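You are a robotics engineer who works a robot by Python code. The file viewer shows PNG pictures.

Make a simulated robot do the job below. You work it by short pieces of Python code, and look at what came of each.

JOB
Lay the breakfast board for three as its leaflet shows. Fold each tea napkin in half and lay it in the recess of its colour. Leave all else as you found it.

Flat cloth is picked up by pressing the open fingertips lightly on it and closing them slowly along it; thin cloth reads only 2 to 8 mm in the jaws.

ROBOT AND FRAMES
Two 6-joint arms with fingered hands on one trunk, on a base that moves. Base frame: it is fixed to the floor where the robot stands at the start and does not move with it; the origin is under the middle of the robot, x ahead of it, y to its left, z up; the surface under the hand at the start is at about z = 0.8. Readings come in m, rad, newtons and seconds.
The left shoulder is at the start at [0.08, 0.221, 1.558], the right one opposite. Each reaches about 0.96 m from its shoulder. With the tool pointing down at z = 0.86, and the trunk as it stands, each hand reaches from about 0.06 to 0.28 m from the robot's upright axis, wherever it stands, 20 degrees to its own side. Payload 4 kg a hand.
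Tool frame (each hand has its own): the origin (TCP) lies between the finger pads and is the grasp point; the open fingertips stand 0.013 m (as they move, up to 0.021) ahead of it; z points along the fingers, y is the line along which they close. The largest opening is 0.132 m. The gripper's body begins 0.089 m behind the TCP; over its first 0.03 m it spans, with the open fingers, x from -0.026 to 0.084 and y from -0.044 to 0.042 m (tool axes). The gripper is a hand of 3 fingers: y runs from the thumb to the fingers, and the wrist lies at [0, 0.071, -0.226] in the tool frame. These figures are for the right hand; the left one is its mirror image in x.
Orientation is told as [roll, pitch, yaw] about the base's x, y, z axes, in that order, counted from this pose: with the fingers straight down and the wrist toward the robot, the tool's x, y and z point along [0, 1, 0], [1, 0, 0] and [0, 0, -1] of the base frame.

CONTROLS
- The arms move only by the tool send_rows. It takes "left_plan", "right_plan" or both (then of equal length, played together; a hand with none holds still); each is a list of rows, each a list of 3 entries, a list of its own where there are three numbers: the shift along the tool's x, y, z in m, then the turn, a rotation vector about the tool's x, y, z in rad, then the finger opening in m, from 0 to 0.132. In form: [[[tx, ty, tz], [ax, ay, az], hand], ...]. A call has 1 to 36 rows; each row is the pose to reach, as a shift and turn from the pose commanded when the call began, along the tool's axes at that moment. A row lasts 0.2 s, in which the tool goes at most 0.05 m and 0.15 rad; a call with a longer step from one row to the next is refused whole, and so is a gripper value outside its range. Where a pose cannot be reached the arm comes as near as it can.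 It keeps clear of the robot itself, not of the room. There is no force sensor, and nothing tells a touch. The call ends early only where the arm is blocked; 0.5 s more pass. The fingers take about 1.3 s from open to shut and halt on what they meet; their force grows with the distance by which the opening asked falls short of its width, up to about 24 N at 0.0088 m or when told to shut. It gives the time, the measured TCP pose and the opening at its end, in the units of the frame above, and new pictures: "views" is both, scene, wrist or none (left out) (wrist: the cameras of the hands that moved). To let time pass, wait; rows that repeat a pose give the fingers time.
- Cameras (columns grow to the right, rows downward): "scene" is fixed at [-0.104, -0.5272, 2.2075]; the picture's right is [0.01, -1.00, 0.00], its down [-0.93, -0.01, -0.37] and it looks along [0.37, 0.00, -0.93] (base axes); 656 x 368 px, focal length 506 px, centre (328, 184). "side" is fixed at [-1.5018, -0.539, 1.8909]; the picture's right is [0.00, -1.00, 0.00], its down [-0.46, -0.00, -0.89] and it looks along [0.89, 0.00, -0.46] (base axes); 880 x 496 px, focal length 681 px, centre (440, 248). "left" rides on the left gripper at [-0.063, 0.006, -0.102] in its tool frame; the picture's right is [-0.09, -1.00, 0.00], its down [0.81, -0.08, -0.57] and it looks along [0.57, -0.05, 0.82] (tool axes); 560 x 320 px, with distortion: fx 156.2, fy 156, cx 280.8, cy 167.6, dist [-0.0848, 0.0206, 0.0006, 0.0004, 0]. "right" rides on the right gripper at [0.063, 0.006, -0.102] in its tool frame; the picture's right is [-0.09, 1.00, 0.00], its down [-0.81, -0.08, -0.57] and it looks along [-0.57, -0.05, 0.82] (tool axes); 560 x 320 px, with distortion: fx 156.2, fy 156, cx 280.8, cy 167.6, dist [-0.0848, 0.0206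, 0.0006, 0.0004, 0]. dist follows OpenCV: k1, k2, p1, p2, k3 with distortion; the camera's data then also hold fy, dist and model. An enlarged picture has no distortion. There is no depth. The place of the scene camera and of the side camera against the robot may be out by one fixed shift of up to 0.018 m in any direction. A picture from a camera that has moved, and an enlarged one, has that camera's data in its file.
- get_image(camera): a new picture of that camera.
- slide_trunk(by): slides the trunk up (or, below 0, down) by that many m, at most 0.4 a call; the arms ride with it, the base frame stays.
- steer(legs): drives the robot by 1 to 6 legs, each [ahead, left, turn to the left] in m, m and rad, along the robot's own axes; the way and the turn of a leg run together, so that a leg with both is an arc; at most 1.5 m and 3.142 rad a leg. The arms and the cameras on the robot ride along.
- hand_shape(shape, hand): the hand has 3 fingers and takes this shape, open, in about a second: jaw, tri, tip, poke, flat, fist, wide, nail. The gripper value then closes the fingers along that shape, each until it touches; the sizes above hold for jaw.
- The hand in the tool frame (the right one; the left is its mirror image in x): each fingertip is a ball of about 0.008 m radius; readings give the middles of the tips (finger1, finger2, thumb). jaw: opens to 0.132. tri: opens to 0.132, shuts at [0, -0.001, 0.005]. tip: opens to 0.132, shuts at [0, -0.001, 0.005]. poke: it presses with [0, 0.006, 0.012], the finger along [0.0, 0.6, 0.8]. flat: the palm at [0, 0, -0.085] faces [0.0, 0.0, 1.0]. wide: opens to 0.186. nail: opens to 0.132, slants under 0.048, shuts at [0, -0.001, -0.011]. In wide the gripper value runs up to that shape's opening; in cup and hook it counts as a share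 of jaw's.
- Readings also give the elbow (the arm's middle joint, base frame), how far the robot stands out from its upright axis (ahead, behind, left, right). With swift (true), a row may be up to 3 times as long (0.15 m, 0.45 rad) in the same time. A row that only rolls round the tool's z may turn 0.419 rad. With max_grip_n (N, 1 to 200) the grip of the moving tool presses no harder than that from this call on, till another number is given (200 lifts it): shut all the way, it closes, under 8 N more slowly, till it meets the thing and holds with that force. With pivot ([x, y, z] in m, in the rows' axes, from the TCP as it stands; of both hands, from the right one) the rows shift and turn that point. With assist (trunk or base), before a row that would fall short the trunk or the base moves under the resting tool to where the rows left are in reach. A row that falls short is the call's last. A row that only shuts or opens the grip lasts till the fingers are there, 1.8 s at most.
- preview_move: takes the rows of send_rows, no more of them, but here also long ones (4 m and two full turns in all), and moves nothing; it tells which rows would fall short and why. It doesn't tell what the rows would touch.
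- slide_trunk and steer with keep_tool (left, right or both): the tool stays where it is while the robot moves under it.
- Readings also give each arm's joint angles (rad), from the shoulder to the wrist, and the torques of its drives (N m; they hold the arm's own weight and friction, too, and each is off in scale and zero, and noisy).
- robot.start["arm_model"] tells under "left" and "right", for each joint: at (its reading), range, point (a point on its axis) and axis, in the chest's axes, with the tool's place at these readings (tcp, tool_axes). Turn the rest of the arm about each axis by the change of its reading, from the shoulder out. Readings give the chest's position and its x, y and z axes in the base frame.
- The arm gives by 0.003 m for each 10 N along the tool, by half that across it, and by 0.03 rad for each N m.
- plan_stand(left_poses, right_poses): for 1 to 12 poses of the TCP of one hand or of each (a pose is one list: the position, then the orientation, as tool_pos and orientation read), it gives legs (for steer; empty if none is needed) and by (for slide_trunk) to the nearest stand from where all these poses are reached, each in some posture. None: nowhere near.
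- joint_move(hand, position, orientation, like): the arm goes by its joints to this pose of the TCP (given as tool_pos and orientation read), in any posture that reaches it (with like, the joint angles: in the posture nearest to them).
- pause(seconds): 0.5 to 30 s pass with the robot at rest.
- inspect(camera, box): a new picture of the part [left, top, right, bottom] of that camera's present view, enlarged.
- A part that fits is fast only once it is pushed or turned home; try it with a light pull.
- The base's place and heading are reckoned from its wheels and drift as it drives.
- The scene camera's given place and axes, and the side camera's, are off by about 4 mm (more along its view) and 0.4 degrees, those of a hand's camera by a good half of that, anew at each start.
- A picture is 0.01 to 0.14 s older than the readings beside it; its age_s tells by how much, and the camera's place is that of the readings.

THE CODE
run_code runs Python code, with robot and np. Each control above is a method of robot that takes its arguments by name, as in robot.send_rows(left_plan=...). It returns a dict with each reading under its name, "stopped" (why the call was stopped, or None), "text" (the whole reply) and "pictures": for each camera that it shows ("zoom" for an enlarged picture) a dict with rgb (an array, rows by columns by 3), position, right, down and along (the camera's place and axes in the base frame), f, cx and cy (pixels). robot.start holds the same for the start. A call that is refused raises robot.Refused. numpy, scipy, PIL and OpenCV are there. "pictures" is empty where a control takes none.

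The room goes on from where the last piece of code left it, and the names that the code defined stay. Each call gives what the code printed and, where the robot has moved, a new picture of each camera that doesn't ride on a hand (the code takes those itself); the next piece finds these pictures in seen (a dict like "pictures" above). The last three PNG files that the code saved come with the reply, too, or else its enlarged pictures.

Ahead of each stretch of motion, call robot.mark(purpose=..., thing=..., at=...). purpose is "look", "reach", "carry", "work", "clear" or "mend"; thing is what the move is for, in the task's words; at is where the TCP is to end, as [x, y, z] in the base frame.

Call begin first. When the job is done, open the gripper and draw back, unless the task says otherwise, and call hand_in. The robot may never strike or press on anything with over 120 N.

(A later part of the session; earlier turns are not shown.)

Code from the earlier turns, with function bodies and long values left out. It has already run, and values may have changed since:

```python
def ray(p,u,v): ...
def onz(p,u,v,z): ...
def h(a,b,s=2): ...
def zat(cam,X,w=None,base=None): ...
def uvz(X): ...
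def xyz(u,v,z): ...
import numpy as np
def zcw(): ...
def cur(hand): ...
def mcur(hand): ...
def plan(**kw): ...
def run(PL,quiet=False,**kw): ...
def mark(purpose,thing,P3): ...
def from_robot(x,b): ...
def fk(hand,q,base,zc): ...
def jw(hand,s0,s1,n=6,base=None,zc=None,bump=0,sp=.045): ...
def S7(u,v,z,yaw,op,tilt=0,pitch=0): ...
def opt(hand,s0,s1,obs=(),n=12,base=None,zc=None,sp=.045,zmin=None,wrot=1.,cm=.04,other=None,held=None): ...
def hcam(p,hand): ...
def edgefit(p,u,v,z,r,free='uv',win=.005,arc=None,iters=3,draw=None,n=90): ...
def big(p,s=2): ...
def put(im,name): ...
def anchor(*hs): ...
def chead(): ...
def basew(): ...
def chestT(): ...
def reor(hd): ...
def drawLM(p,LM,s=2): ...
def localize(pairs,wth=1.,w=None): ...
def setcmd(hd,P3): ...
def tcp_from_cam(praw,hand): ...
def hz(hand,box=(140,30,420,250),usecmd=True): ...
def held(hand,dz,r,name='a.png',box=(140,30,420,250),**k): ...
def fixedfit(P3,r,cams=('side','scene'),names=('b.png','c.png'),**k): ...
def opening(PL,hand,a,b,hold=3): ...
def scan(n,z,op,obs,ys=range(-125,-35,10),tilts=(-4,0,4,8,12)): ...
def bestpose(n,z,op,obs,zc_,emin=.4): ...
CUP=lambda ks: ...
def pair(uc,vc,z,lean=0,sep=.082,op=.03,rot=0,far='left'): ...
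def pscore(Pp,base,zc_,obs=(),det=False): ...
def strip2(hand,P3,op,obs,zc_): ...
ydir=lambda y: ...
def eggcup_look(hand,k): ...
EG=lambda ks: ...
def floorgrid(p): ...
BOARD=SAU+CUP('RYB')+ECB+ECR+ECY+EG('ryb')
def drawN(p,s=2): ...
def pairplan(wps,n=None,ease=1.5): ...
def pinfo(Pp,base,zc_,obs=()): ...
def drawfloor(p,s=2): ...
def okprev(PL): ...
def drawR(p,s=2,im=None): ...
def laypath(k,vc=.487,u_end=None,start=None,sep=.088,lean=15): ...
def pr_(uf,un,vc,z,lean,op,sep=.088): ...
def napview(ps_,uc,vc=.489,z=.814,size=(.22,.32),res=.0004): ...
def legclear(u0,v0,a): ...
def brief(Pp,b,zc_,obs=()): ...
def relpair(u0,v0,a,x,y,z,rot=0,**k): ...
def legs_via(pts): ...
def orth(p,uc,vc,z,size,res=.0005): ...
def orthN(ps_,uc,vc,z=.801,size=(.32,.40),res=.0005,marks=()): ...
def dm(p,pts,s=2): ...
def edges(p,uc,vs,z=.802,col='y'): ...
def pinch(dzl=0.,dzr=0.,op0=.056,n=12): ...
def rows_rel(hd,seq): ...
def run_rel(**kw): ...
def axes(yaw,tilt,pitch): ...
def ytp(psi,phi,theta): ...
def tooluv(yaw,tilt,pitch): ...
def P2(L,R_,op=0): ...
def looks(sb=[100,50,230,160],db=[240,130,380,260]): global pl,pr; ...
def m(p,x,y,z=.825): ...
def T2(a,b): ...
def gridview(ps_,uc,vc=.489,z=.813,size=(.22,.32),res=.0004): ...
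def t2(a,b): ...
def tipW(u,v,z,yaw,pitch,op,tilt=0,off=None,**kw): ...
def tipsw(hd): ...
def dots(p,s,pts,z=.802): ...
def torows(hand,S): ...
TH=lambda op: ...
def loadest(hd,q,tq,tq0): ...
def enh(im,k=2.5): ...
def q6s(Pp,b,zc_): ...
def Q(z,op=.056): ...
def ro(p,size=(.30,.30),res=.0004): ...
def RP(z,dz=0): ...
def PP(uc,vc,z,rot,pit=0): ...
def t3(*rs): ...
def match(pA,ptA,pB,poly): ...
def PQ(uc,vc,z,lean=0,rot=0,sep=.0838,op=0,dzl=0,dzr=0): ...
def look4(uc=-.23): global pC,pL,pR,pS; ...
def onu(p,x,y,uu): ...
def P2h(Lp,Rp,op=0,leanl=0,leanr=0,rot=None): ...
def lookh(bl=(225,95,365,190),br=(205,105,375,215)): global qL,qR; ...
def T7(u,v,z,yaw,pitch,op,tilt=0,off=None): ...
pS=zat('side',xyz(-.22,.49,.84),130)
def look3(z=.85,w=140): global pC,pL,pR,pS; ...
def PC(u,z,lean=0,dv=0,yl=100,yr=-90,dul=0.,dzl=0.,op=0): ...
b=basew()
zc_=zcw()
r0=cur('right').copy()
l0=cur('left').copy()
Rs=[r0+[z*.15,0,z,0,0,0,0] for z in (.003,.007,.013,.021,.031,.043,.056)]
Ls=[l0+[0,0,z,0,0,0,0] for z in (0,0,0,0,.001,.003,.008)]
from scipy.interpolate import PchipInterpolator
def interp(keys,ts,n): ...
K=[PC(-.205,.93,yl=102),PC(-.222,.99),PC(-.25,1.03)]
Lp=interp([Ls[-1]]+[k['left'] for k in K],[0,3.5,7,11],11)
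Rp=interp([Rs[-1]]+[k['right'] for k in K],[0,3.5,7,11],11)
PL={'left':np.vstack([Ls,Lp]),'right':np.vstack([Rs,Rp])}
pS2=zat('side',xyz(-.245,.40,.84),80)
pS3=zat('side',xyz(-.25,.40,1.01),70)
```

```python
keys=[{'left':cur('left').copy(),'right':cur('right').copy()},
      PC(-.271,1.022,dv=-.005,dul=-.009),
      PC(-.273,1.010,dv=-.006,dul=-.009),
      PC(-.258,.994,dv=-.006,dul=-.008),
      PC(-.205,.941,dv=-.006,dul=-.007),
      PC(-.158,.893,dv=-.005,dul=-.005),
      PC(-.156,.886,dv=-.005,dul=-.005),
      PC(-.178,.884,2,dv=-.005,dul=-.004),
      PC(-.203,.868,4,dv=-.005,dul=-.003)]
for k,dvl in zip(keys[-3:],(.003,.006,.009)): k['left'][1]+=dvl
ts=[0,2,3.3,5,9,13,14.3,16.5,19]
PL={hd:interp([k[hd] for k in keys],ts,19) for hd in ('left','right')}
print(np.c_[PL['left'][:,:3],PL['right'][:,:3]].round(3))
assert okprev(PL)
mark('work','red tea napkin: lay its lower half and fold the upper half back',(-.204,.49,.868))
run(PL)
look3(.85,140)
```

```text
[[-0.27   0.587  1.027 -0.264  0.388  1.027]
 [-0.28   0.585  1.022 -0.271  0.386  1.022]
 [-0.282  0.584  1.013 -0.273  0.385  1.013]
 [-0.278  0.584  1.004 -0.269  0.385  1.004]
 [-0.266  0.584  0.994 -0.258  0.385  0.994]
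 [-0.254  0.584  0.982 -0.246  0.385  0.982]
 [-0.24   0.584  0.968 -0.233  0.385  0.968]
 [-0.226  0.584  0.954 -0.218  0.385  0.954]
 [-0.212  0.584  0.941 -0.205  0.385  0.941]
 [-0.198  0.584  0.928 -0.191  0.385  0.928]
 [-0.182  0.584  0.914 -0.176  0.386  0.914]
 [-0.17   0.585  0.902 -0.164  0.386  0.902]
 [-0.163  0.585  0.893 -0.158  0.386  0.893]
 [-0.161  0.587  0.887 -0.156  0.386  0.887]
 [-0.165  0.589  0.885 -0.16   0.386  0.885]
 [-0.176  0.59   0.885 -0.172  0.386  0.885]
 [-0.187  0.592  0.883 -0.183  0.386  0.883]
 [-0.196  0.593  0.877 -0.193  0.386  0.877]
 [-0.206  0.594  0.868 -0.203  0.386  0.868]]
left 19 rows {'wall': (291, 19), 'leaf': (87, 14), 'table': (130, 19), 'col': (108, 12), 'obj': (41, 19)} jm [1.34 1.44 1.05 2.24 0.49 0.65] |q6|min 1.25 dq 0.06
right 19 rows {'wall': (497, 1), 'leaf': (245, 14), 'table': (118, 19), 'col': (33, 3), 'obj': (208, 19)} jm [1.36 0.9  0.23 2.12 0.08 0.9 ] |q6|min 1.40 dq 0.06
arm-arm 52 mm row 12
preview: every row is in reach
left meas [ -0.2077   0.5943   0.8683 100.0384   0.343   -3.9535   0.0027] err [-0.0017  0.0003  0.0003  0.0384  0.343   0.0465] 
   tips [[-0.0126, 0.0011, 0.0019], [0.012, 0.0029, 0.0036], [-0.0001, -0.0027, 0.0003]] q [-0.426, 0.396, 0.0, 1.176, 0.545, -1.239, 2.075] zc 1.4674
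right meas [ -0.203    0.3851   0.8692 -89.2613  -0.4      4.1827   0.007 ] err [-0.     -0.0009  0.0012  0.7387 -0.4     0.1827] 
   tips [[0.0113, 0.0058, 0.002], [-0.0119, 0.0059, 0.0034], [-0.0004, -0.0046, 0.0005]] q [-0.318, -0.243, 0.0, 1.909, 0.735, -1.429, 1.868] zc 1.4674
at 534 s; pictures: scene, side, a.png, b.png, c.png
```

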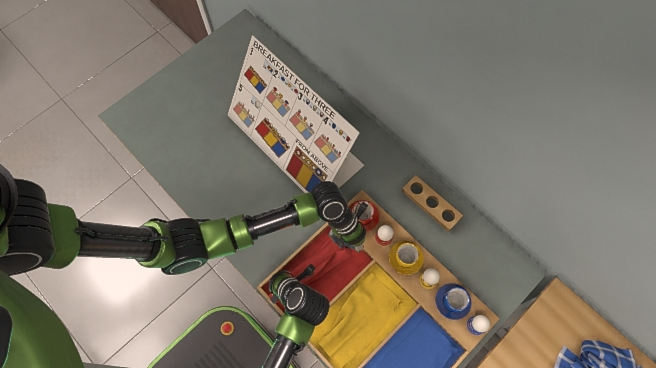

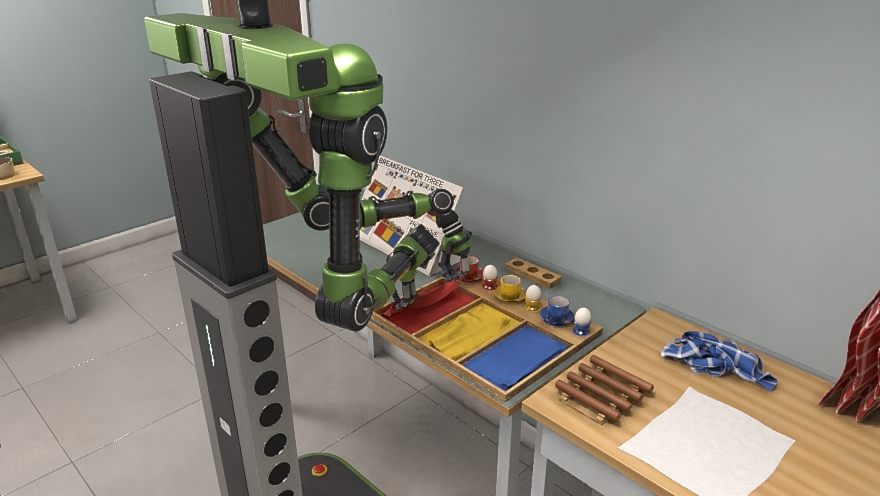

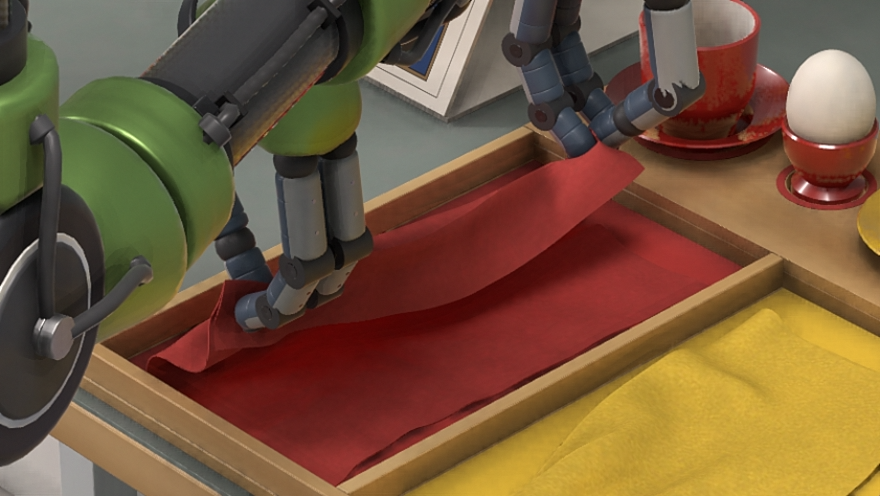

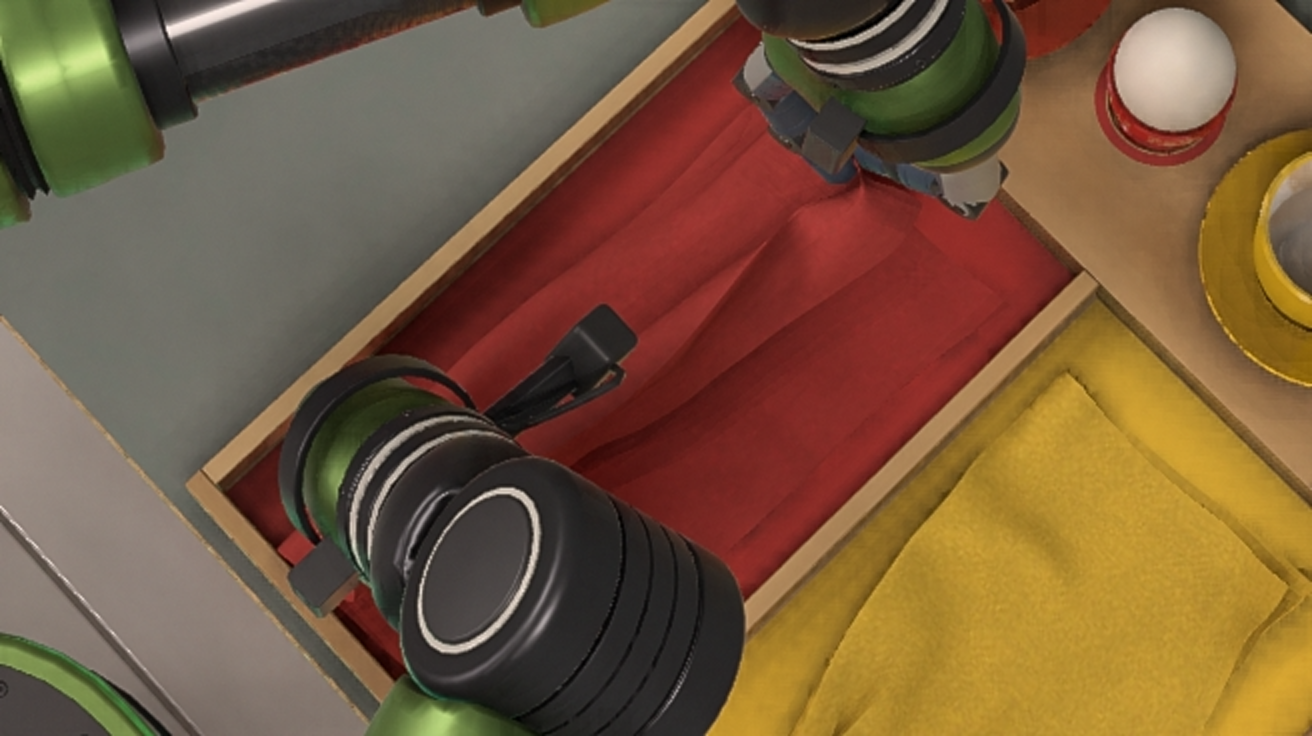

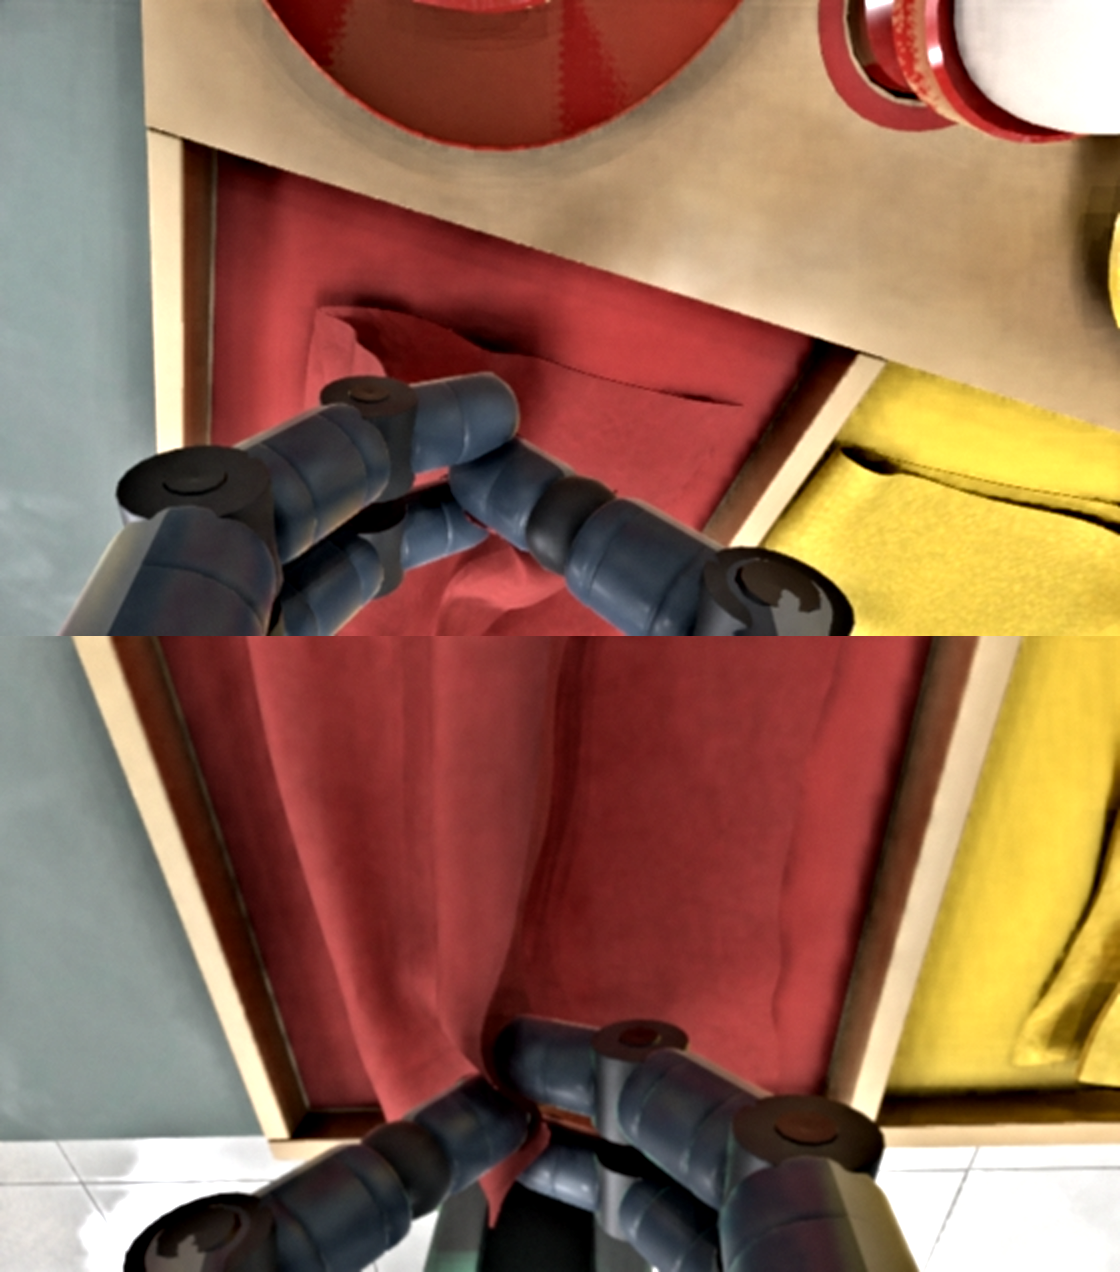

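```python
print('bottom far',m(pL,743,405,.8115),m(pC,1005,298,.8115),'fold far',m(pL,319,306,.816))
print('bottom edge',m(pR,775,1060-636,.8115),m(pR,783,900-636,.8115),m(pR,838,650-636,.8115),uvz(onz(pS,340,483,.8115)))
print('fold',m(pR,385,1110-636,.82),m(pR,320,920-636,.818),m(pR,250,640-636,.816),t3(ray(pS,149,362),ray(pC,*h(279,548))))
print('top far corner',t3(ray(pS,645,172),ray(pC,*h(921,203))))
print('near crest',t3(ray(pS,224,281),ray(pR,*h(492,1226-636))))
```

```text
bottom far [-0.2766  0.603   0.8115] [-0.2734  0.6033  0.8115] fold far [-0.1594  0.5979  0.816 ]
bottom edge [-0.2706  0.3645  0.8115] [-0.2658  0.4085  0.8115] [-0.2687  0.4561  0.8115] [-0.2721  0.3671  0.8115]
fold [-0.1571  0.3571  0.82  ] [-0.1516  0.4126  0.818 ] [-0.1514  0.4674  0.816 ] (array([-0.1604,  0.3526,  0.829 ]), array([0.0003, 0.0003]))
top far corner (array([-0.2345,  0.5963,  0.8596]), array([0.0003, 0.0003]))
near crest (array([-0.1973,  0.3675,  0.8819]), array([0.0001, 0.0001]))
at 534 s; pictures: none, as the robot has not moved
```

```python
Ls=[(-.215,.595,.861,100,0,-4,0),(-.225,.597,.851,100,0,-4,0),(-.233,.598,.841,100,0,-3.5,0),(-.237,.5985,.833,100,0,-3,0),(-.238,.5985,.828,100,0,-2,0),(-.238,.5985,.826,100,0,-2,0),
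    (-.238,.5985,.826,100,0,-2,0),(-.239,.5985,.826,100,0,-2,.006),(-.240,.5985,.826,100,0,-2,.010),(-.241,.5985,.826,100,0,-2,.014),(-.241,.5985,.827,100,0,-2,.018),(-.241,.5985,.829,100,0,-2,.022),(-.241,.598,.833,100,0,-2,.026),
    (-.240,.597,.840,100,0,-1,.030),(-.237,.594,.852,99,0,0,.036),(-.228,.586,.872,97,0,0,.045),(-.215,.578,.895,94,0,0,.045),(-.205,.574,.908,92,0,0,.045)]
Rs=[(-.211,.386,.860,-90,0,4,0),(-.219,.3865,.850,-90,0,3,0),(-.226,.387,.840,-90,0,2,0),(-.229,.387,.832,-90,0,1,0),(-.230,.387,.827,-90,0,0,0),(-.229,.387,.8235,-90,0,-.5,0),
    (-.229,.387,.8225,-90,0,-.5,0),(-.233,.387,.8225,-90,0,-.5,.008),(-.2355,.387,.8225,-90,0,-.5,.013),(-.238,.387,.8225,-90,0,-.5,.018),(-.240,.387,.8225,-90,0,-.5,.022),(-.242,.387,.8225,-90,0,-.5,.026),(-.242,.387,.826,-90,0,-.5,.026),
    (-.241,.387,.836,-90,0,0,.030),(-.238,.389,.851,-90,0,0,.036),(-.229,.393,.872,-90,0,0,.045),(-.216,.398,.895,-90,0,0,.045),(-.205,.40,.908,-90,0,0,.045)]
PL={'left':np.array(Ls,float),'right':np.array(Rs,float)}
assert okprev(PL)
mark('work','red tea napkin: set its corners on the lower ones',(-.238,.5985,.826))
run({k:v[:7] for k,v in PL.items()})
look3(.83,130)
PLB={k:v[7:] for k,v in PL.items()}
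```

```text
left 18 rows {'wall': (287, 4), 'leaf': (128, 1), 'table': (85, 6), 'col': (109, 18), 'obj': (16, 10)} jm [1.4  1.48 0.91 2.23 0.59 0.93] |q6|min 1.06 dq 0.12
right 18 rows {'wall': (484, 18), 'leaf': (252, 7), 'table': (78, 12), 'col': (39, 12), 'obj': (195, 7)} jm [1.52 0.89 0.56 2.13 0.47 1.01] |q6|min 1.38 dq 0.07
arm-arm 27 mm row 18
preview: every row is in reach
left meas [ -0.2394   0.5991   0.8251 100.0815   0.2863  -1.8908   0.0027] err [-0.0014  0.0006 -0.0009  0.0815  0.2863  0.1092] 
   tips [[-0.0126, 0.0011, 0.0019], [0.012, 0.0029, 0.0036], [-0.0001, -0.0027, 0.0003]] q [-0.464, 0.473, 0.0, 0.925, 0.613, -1.052, 1.99] zc 1.4674
right meas [ -0.2285   0.3881   0.8226 -89.2342  -0.3438  -0.1719   0.007 ] err [ 0.0005  0.0011  0.0001  0.7658 -0.3438  0.3281] 
   tips [[0.0113, 0.0058, 0.002], [-0.0119, 0.0059, 0.0034], [-0.0004, -0.0046, 0.0005]] q [-0.288, -0.239, 0.0, 1.789, 0.677, -1.377, 1.78] zc 1.4674
at 539 s; pictures: scene, side, a.png, b.png, c.png
```

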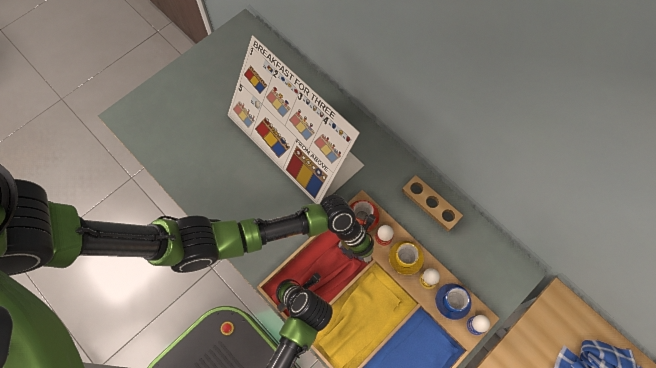

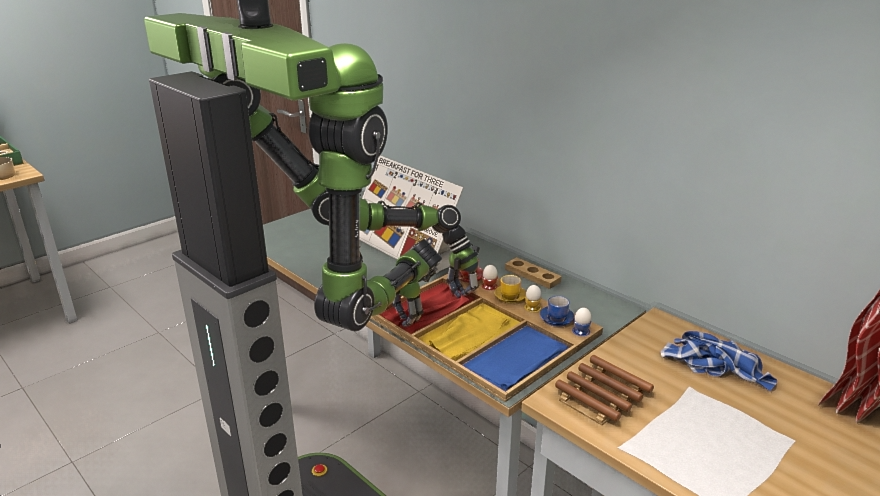

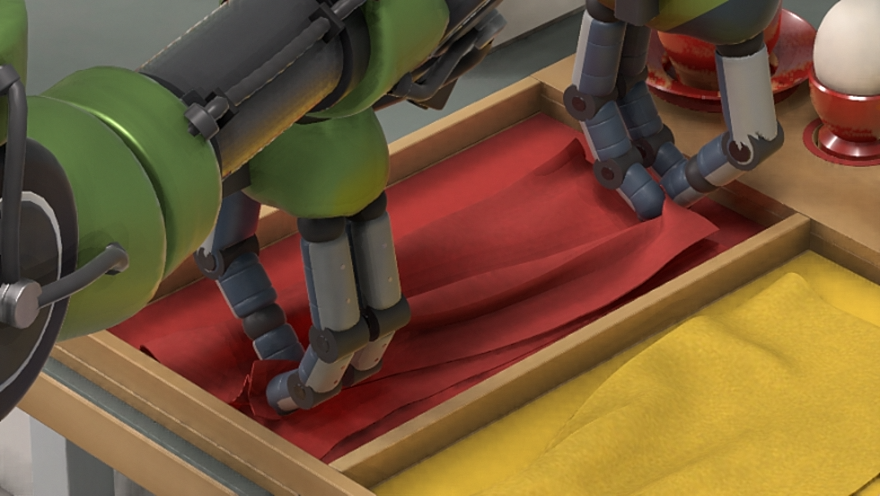

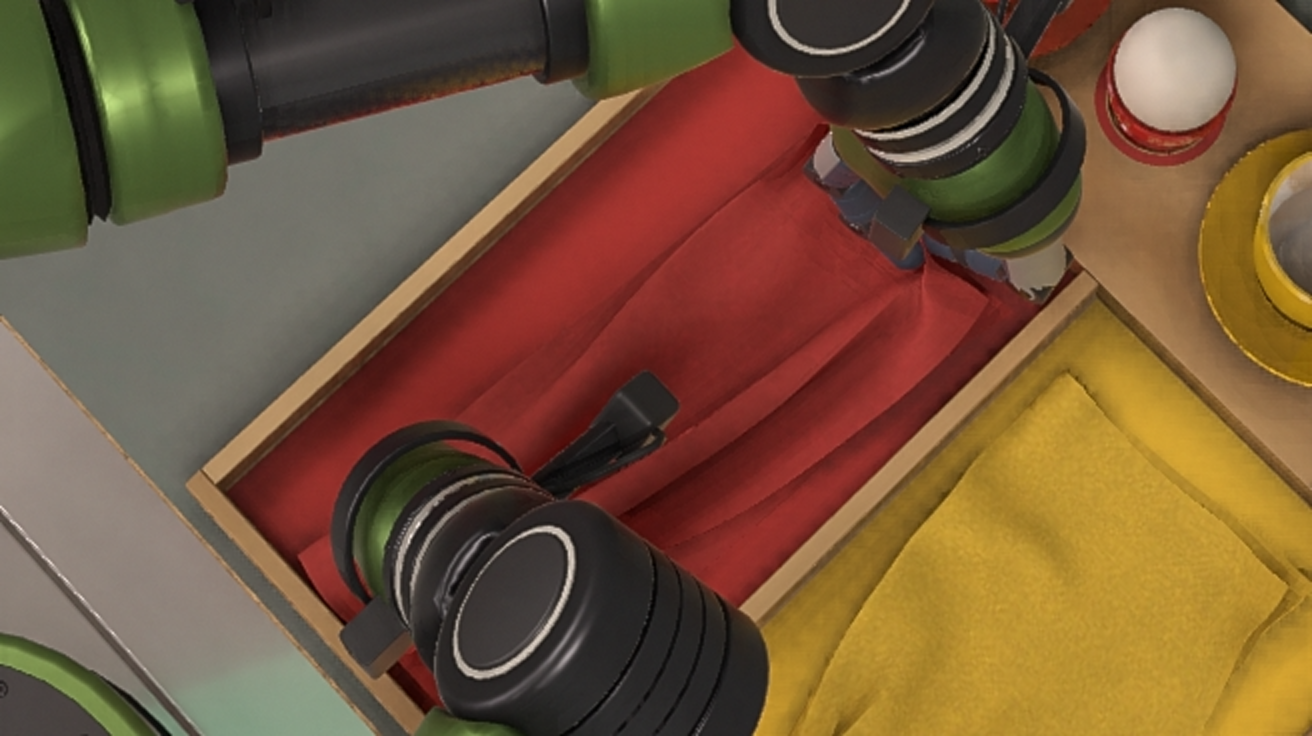

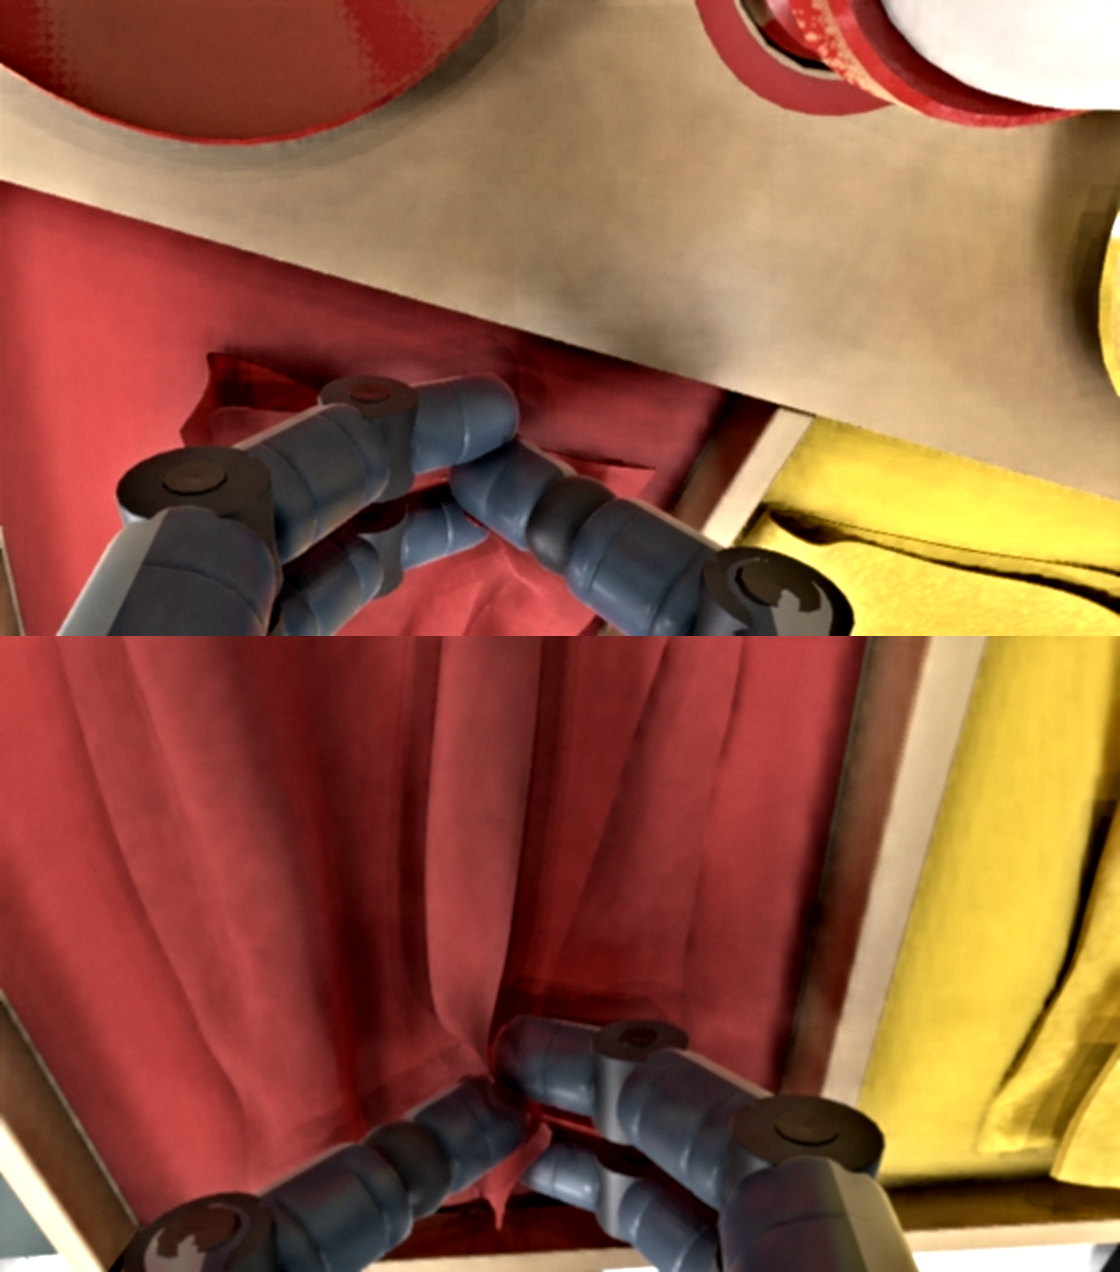

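```python
print('fold far',t3(ray(pL,*h(209,353)),ray(pS,578,139)),'bottom far',m(pL,655,469,.8115),'top far',t3(ray(pS,718,228),ray(pC,*h(988,297))))
mark('clear','red tea napkin',(-.205,.574,.908))
run(PLB)
pS=zat('side',xyz(-.21,.49,.83),130); put(pS['rgb'],'a.png')
pC=zat('scene',xyz(-.21,.49,.82),170)
qL=hz('left',(215,60,405,175),usecmd=False); qR=hz('right',(190,40,400,186),usecmd=False); qL0=hz('left',(160,60,440,260),usecmd=False)
put(enh(gridview([pC,qR,qL0],-.208),.8),'b.png')
put(np.vstack([enh(big(qL),1.),enh(big(qR),1.)]),'c.png')
```

```text
fold far (array([-0.1805,  0.6059,  0.8224]), array([0.0051, 0.0051])) bottom far [-0.2781  0.6037  0.8115] top far (array([-0.2701,  0.5967,  0.8226]), array([0.0001, 0.0001]))
left meas [-0.2041  0.5743  0.9088 91.9943  0.2292 -0.2292  0.0442] err [ 0.0009  0.0003  0.0008 -0.0057  0.2292 -0.2292] 
   tips [[-0.0126, 0.0309, 0.005], [0.012, 0.0305, 0.0046], [0.0003, -0.0323, 0.0039]] q [-0.405, 0.333, 0.0, 1.377, 0.63, -1.41, 1.998] zc 1.4683
right meas [ -0.2032   0.4003   0.9091 -89.2349  -0.3438  -0.2865   0.0438] err [ 0.0018  0.0003  0.0011  0.7651 -0.3438 -0.2865] 
   tips [[0.0125, 0.0305, 0.0056], [-0.0118, 0.0301, 0.0054], [-0.0007, -0.0306, 0.004]] q [-0.349, -0.187, 0.0, 1.995, 0.646, -1.545, 1.988] zc 1.4683
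at 542 s; pictures: scene, side, a.png, b.png, c.png
```

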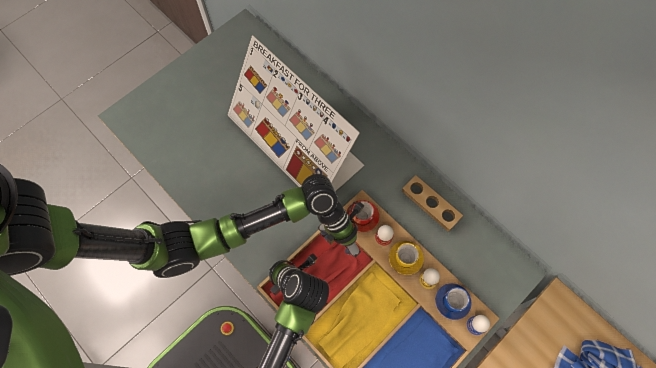

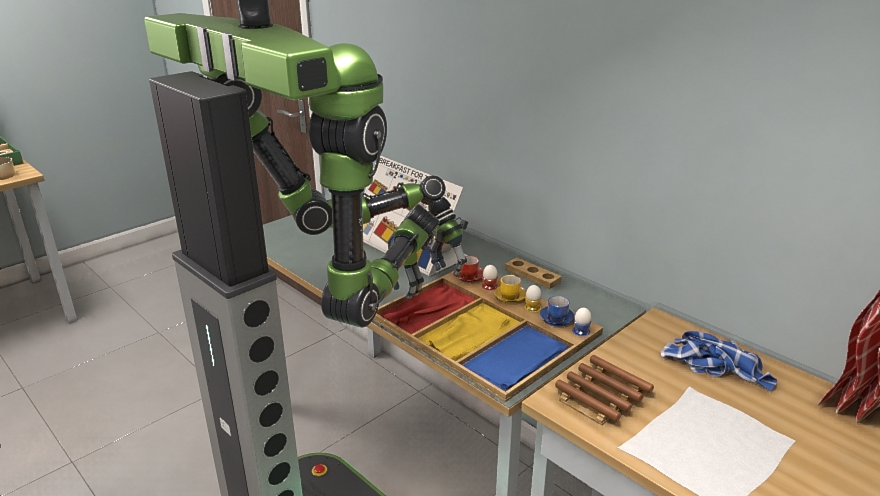

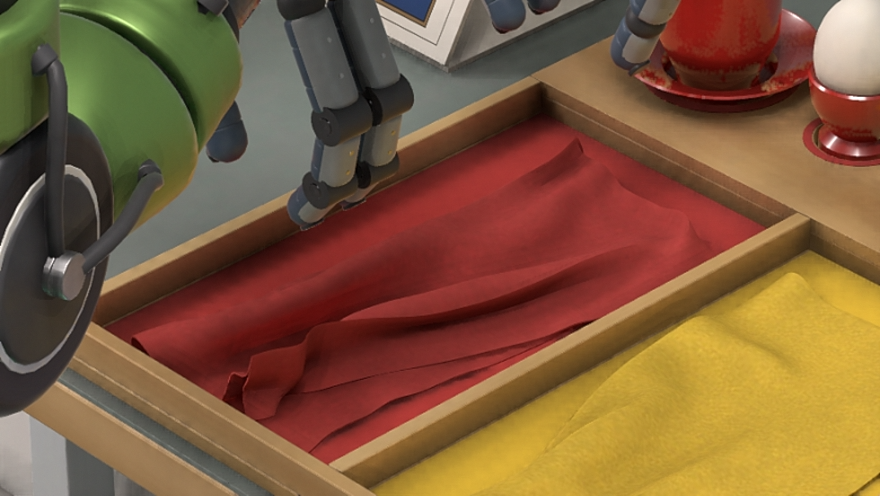

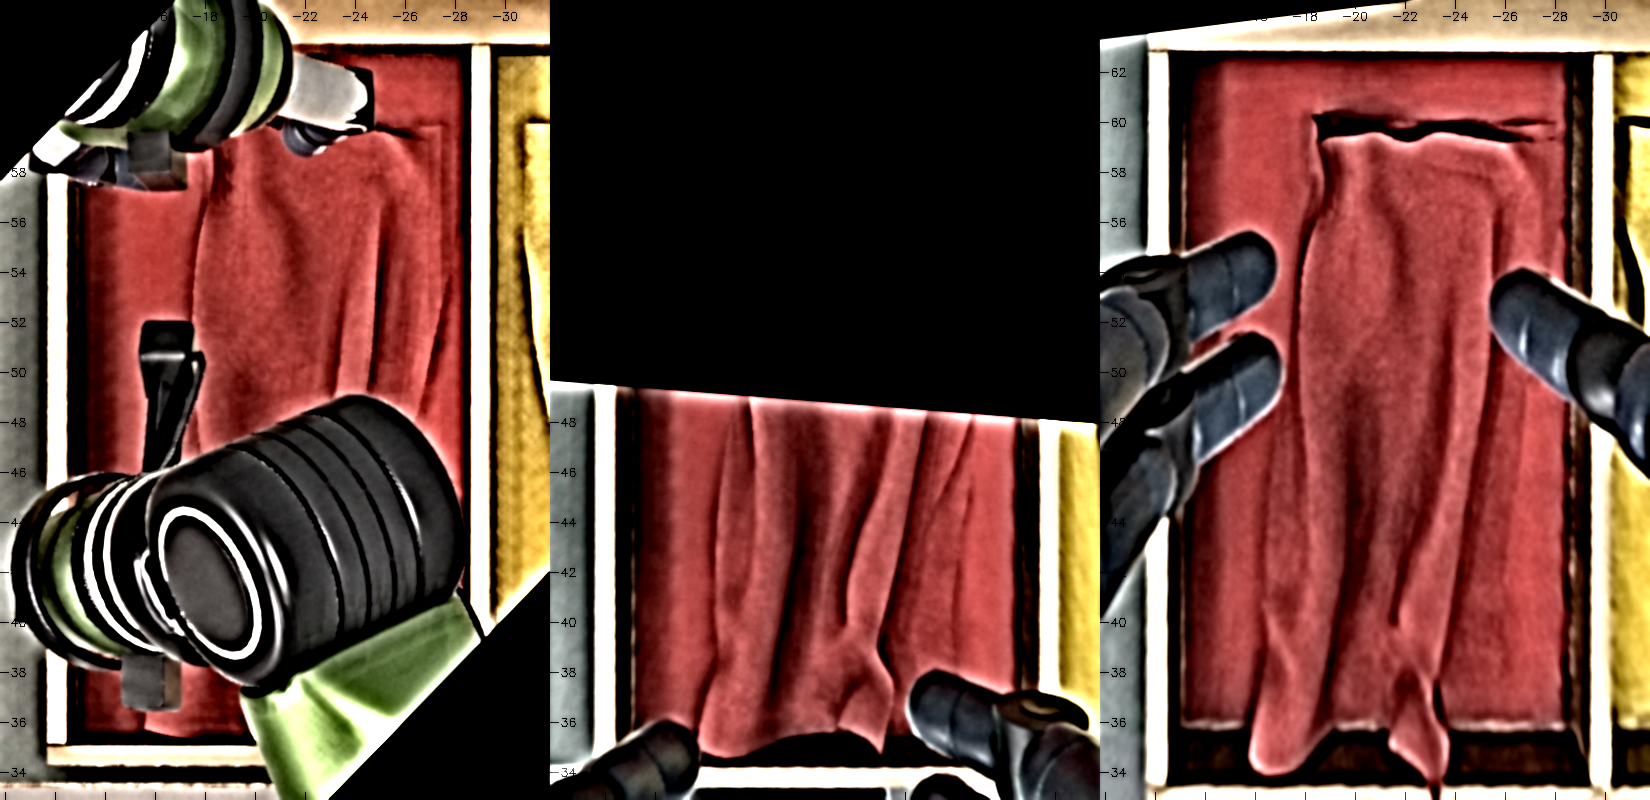

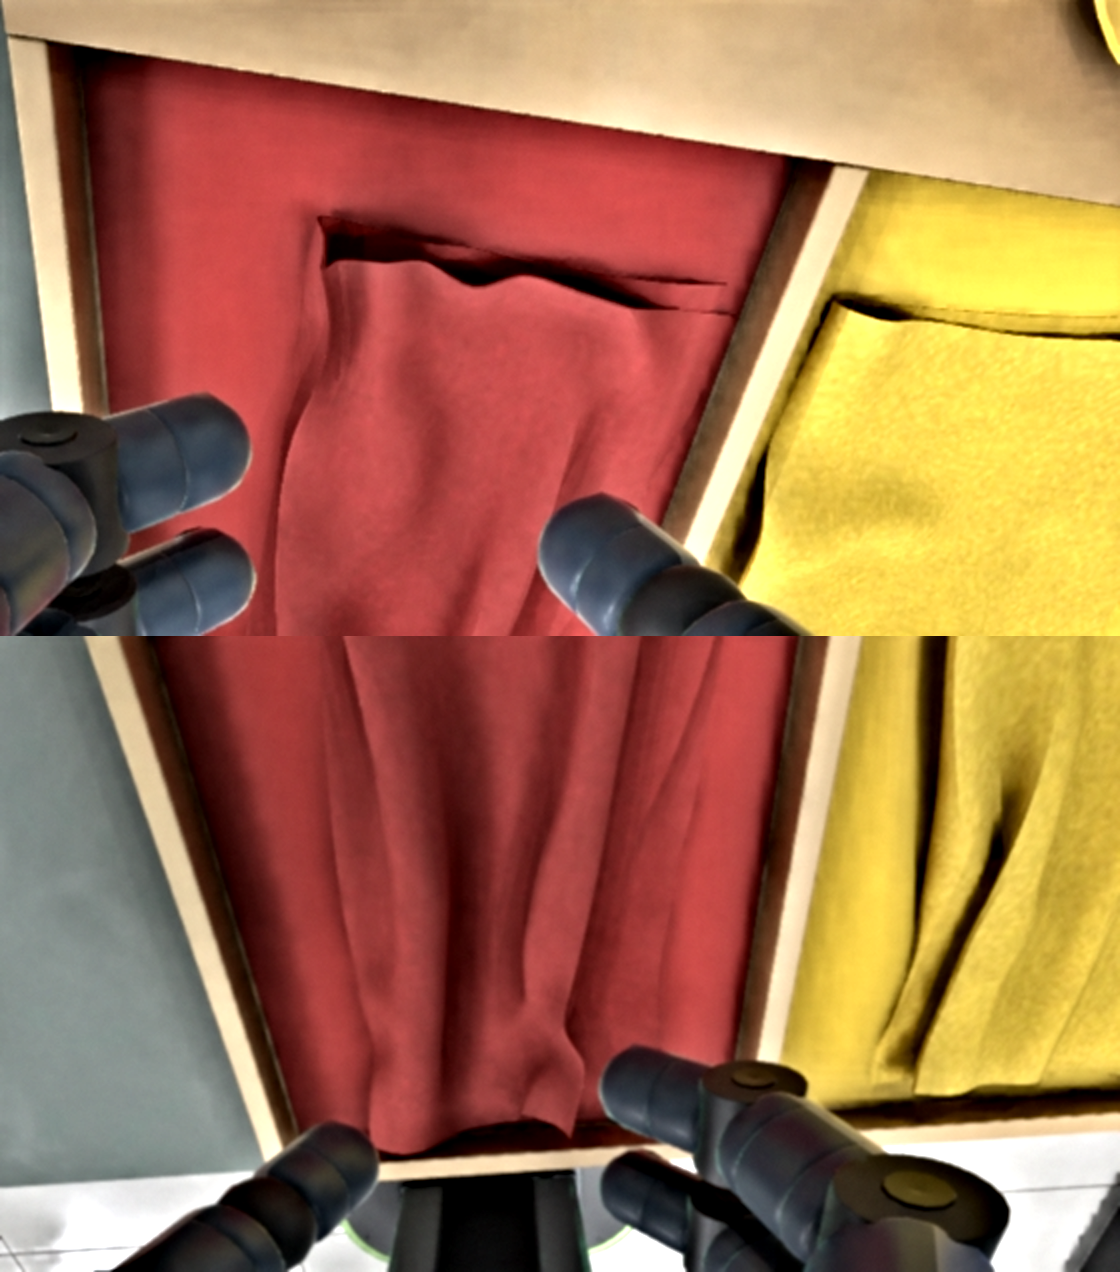

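```python
pS2=zat('side',xyz(-.22,.40,.82),70); pS3=zat('side',xyz(-.22,.565,.82),70)
put(np.vstack([enh(pS2['rgb'],1.5),enh(pS3['rgb'],1.5)]),'a.png')
qR2=hz('right',(235,105,345,180),usecmd=False); put(enh(big(qR2),1.2),'b.png')
print('crest',t3(ray(pS,251,357),ray(qR,*h(571,1137-636))),'fold loop',t3(ray(pS,133,342),ray(qR,*h(400,1152-636))))
print('top edge',[uvz(onz(pS,x,y,.8135)) for x,y in [(262,419),(300,393),(350,381),(420,366),(500,349)]])
print('bottom edge',[uvz(onz(pS,x,y,.8115)) for x,y in [(310,455),(360,420),(420,393)]])
print('far fold',t3(ray(pS,578,139),ray(qL,*h(326,266))))
```

```text
crest (array([-0.2273,  0.3644,  0.8416]), array([0.0005, 0.0005])) fold loop (array([-0.1678,  0.3525,  0.8254]), array([0.0021, 0.0021]))
top edge [array([-0.232 ,  0.3647,  0.8135]), array([-0.2286,  0.3887,  0.8135]), array([-0.2365,  0.4096,  0.8135]), array([-0.2486,  0.4383,  0.8135]), array([-0.2626,  0.4713,  0.8135])]
bottom edge [array([-0.2628,  0.3634,  0.8115]), array([-0.2584,  0.3951,  0.8115]), array([-0.2611,  0.4264,  0.8115])]
far fold (array([-0.1858,  0.5963,  0.8317]), array([0.0013, 0.0013]))
at 542 s; pictures: a.png, b.png
```

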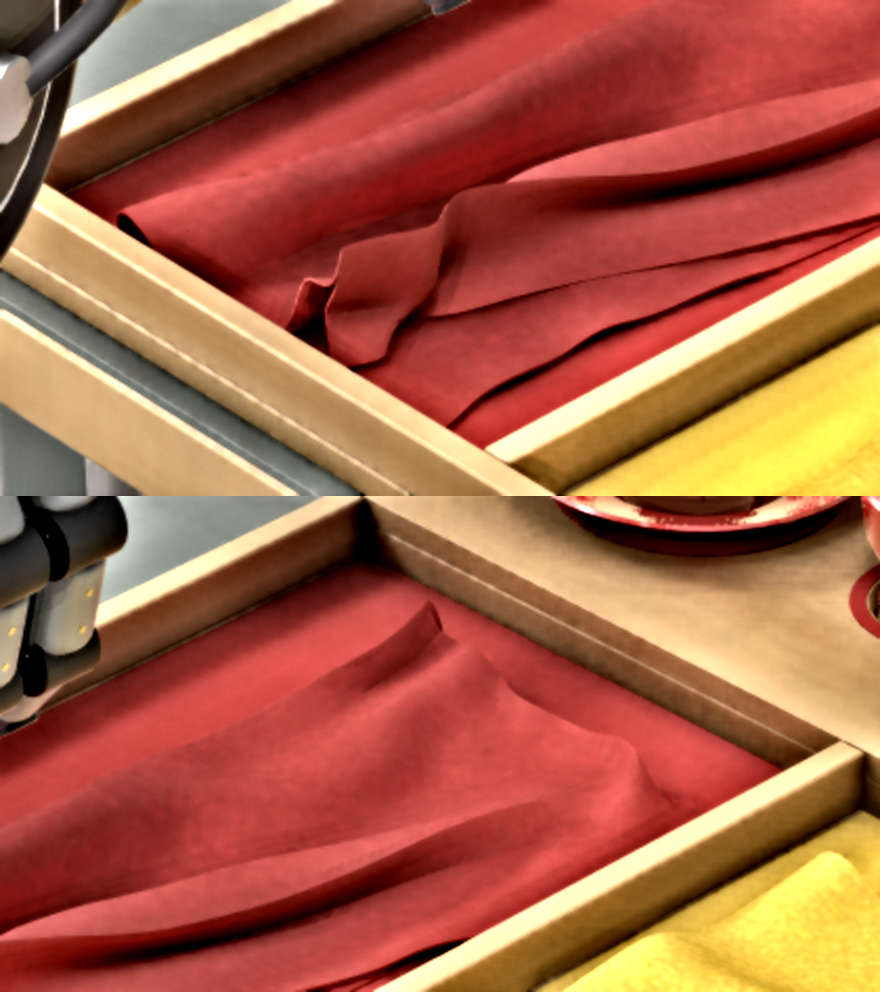

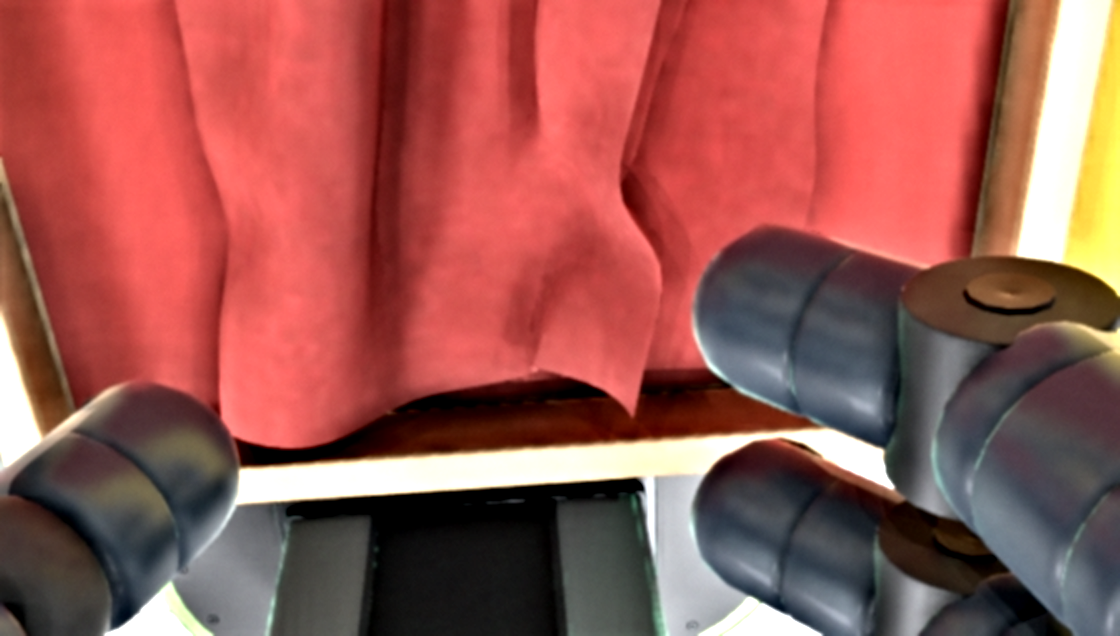

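```python
anchor()
vt=.579; ut=-.256
A=plan(left=[tipW(-.25,vt,.86,91,-2,.038,off=TH(.038),sp=.02,r=.012),tipW(ut,vt,.830,90,-2.5,.036,off=TH(.036),sp=.012,r=.004),tipW(ut,vt,.8165,90,-2.5,.036,off=TH(.036),sp=.006)])['left']
Bs=[T7(ut,vt,.8165,90,-2.5+1.0*t,.036+.032*t) for t in np.linspace(0,1,6)[1:]]
Bs+=[T7(ut,vt,.8165,90,-1.3,.068),T7(ut,vt,.823,90,-1.3,.068),T7(ut+.002,vt-.003,.836,90,-1.3,.068),T7(ut+.006,vt-.016,.853,90,-1,.062),T7(ut+.012,vt-.04,.868,90,-1,.052),T7(ut+.016,vt-.062,.874,90,-1,.044)]
Lp=np.vstack([A,Bs]); n=len(Lp)
r0=cur('right').copy()
Rp=interp([r0,S7(-.25,.395,.935,-88,.06,0,0),S7(-.36,.385,.96,-80,.08,0,0),S7(-.43,.37,.97,-72,.09,0,0)],[0,1,2.2,3.4],12)
Rp=np.vstack([Rp]+[Rp[-1:]]*(n-12))
PL={'left':Lp,'right':Rp}
print(np.c_[Lp.round(3),Rp[:,:4].round(3)])
print(okprev(PL))
print(brief({'left':S7(-.21,.39,.822,90,.04,0,-2),'right':Rp[-1]},basew(),zcw(),BOARD),brief({'left':S7(-.21,.39,.87,90,.04,0,-2),'right':Rp[-1]},basew(),zcw(),BOARD))
```

```text
[[ -0.206   0.575   0.903  91.868   0.     -0.264   0.044  -0.213   0.399
    0.917 -89.783]
 [ -0.213   0.576   0.887  91.505   0.     -0.99    0.042  -0.226   0.398
    0.924 -89.222]
 [ -0.22    0.578   0.87   91.108   0.     -1.742   0.039  -0.241   0.396
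    0.931 -88.45 ]
 [ -0.224   0.579   0.856  90.713   0.     -2.136   0.037  -0.259   0.394
    0.938 -87.494]
 [ -0.227   0.579   0.845  90.343   0.     -2.328   0.037  -0.285   0.392
    0.945 -85.868]
 [ -0.229   0.579   0.835  90.031   0.     -2.485   0.036  -0.314   0.39
    0.951 -83.776]
 [ -0.229   0.579   0.829  90.      0.     -2.5     0.036  -0.342   0.387
    0.957 -81.561]
 [ -0.229   0.579   0.824  90.      0.     -2.5     0.036  -0.365   0.384
    0.961 -79.556]
 [ -0.229   0.579   0.822  90.      0.     -2.5     0.036  -0.384   0.381
    0.964 -77.667]
 [ -0.226   0.579   0.822  90.      0.     -2.3     0.042  -0.401   0.378
    0.967 -75.778]
 [ -0.223   0.579   0.822  90.      0.     -2.1     0.049  -0.417   0.374
    0.969 -73.889]
 [ -0.22    0.579   0.822  90.      0.     -1.9     0.055  -0.43    0.37
    0.97  -72.   ]
 [ -0.216   0.579   0.822  90.      0.     -1.7     0.062  -0.43    0.37
    0.97  -72.   ]
 [ -0.213   0.579   0.822  90.      0.     -1.5     0.068  -0.43    0.37
    0.97  -72.   ]
 [ -0.213   0.579   0.821  90.      0.     -1.3     0.068  -0.43    0.37
    0.97  -72.   ]
 [ -0.213   0.579   0.828  90.      0.     -1.3     0.068  -0.43    0.37
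    0.97  -72.   ]
 [ -0.211   0.576   0.841  90.      0.     -1.3     0.068  -0.43    0.37
    0.97  -72.   ]
 [ -0.21    0.563   0.858  90.      0.     -1.      0.062  -0.43    0.37
    0.97  -72.   ]
 [ -0.209   0.539   0.873  90.      0.     -1.      0.052  -0.43    0.37
    0.97  -72.   ]
 [ -0.209   0.517   0.879  90.      0.     -1.      0.044  -0.43    0.37
    0.97  -72.   ]]
left 20 rows {'wall': (305, 10), 'leaf': (107, 15), 'table': (78, 15), 'col': (86, 20), 'obj': (23, 9)} jm [1.41 1.35 0.95 2.2  0.61 1.  ] |q6|min 1.18 dq 0.14
right 20 rows {'wall': (485, 1), 'leaf': (272, 1), 'table': (174, 1), 'col': (23, 8), 'obj': (220, 1)} jm [ 1.48  0.93  0.4   2.09 -0.33  1.02] |q6|min 1.58 dq 0.10
arm-arm 28 mm row 1
preview: right hand would fall short: row 7, 8, 9, 10, 11, 12, 13, 14, 15, 16, 17, 18, 19, 20 (row 7: joint 5 at its end (1 is at the shoulder); short by 0.004 m and 0.0 rad; no clear posture reaches the last pose from here; it does with the base 0.0 m ahead and -0.2 to the left; with assist the robot looks for a place from which the rows are in reach)
False
s-98 aa121 el1.65/2.16 s-98 aa119 el1.79/2.16
at 542 s; pictures: scene, side
```

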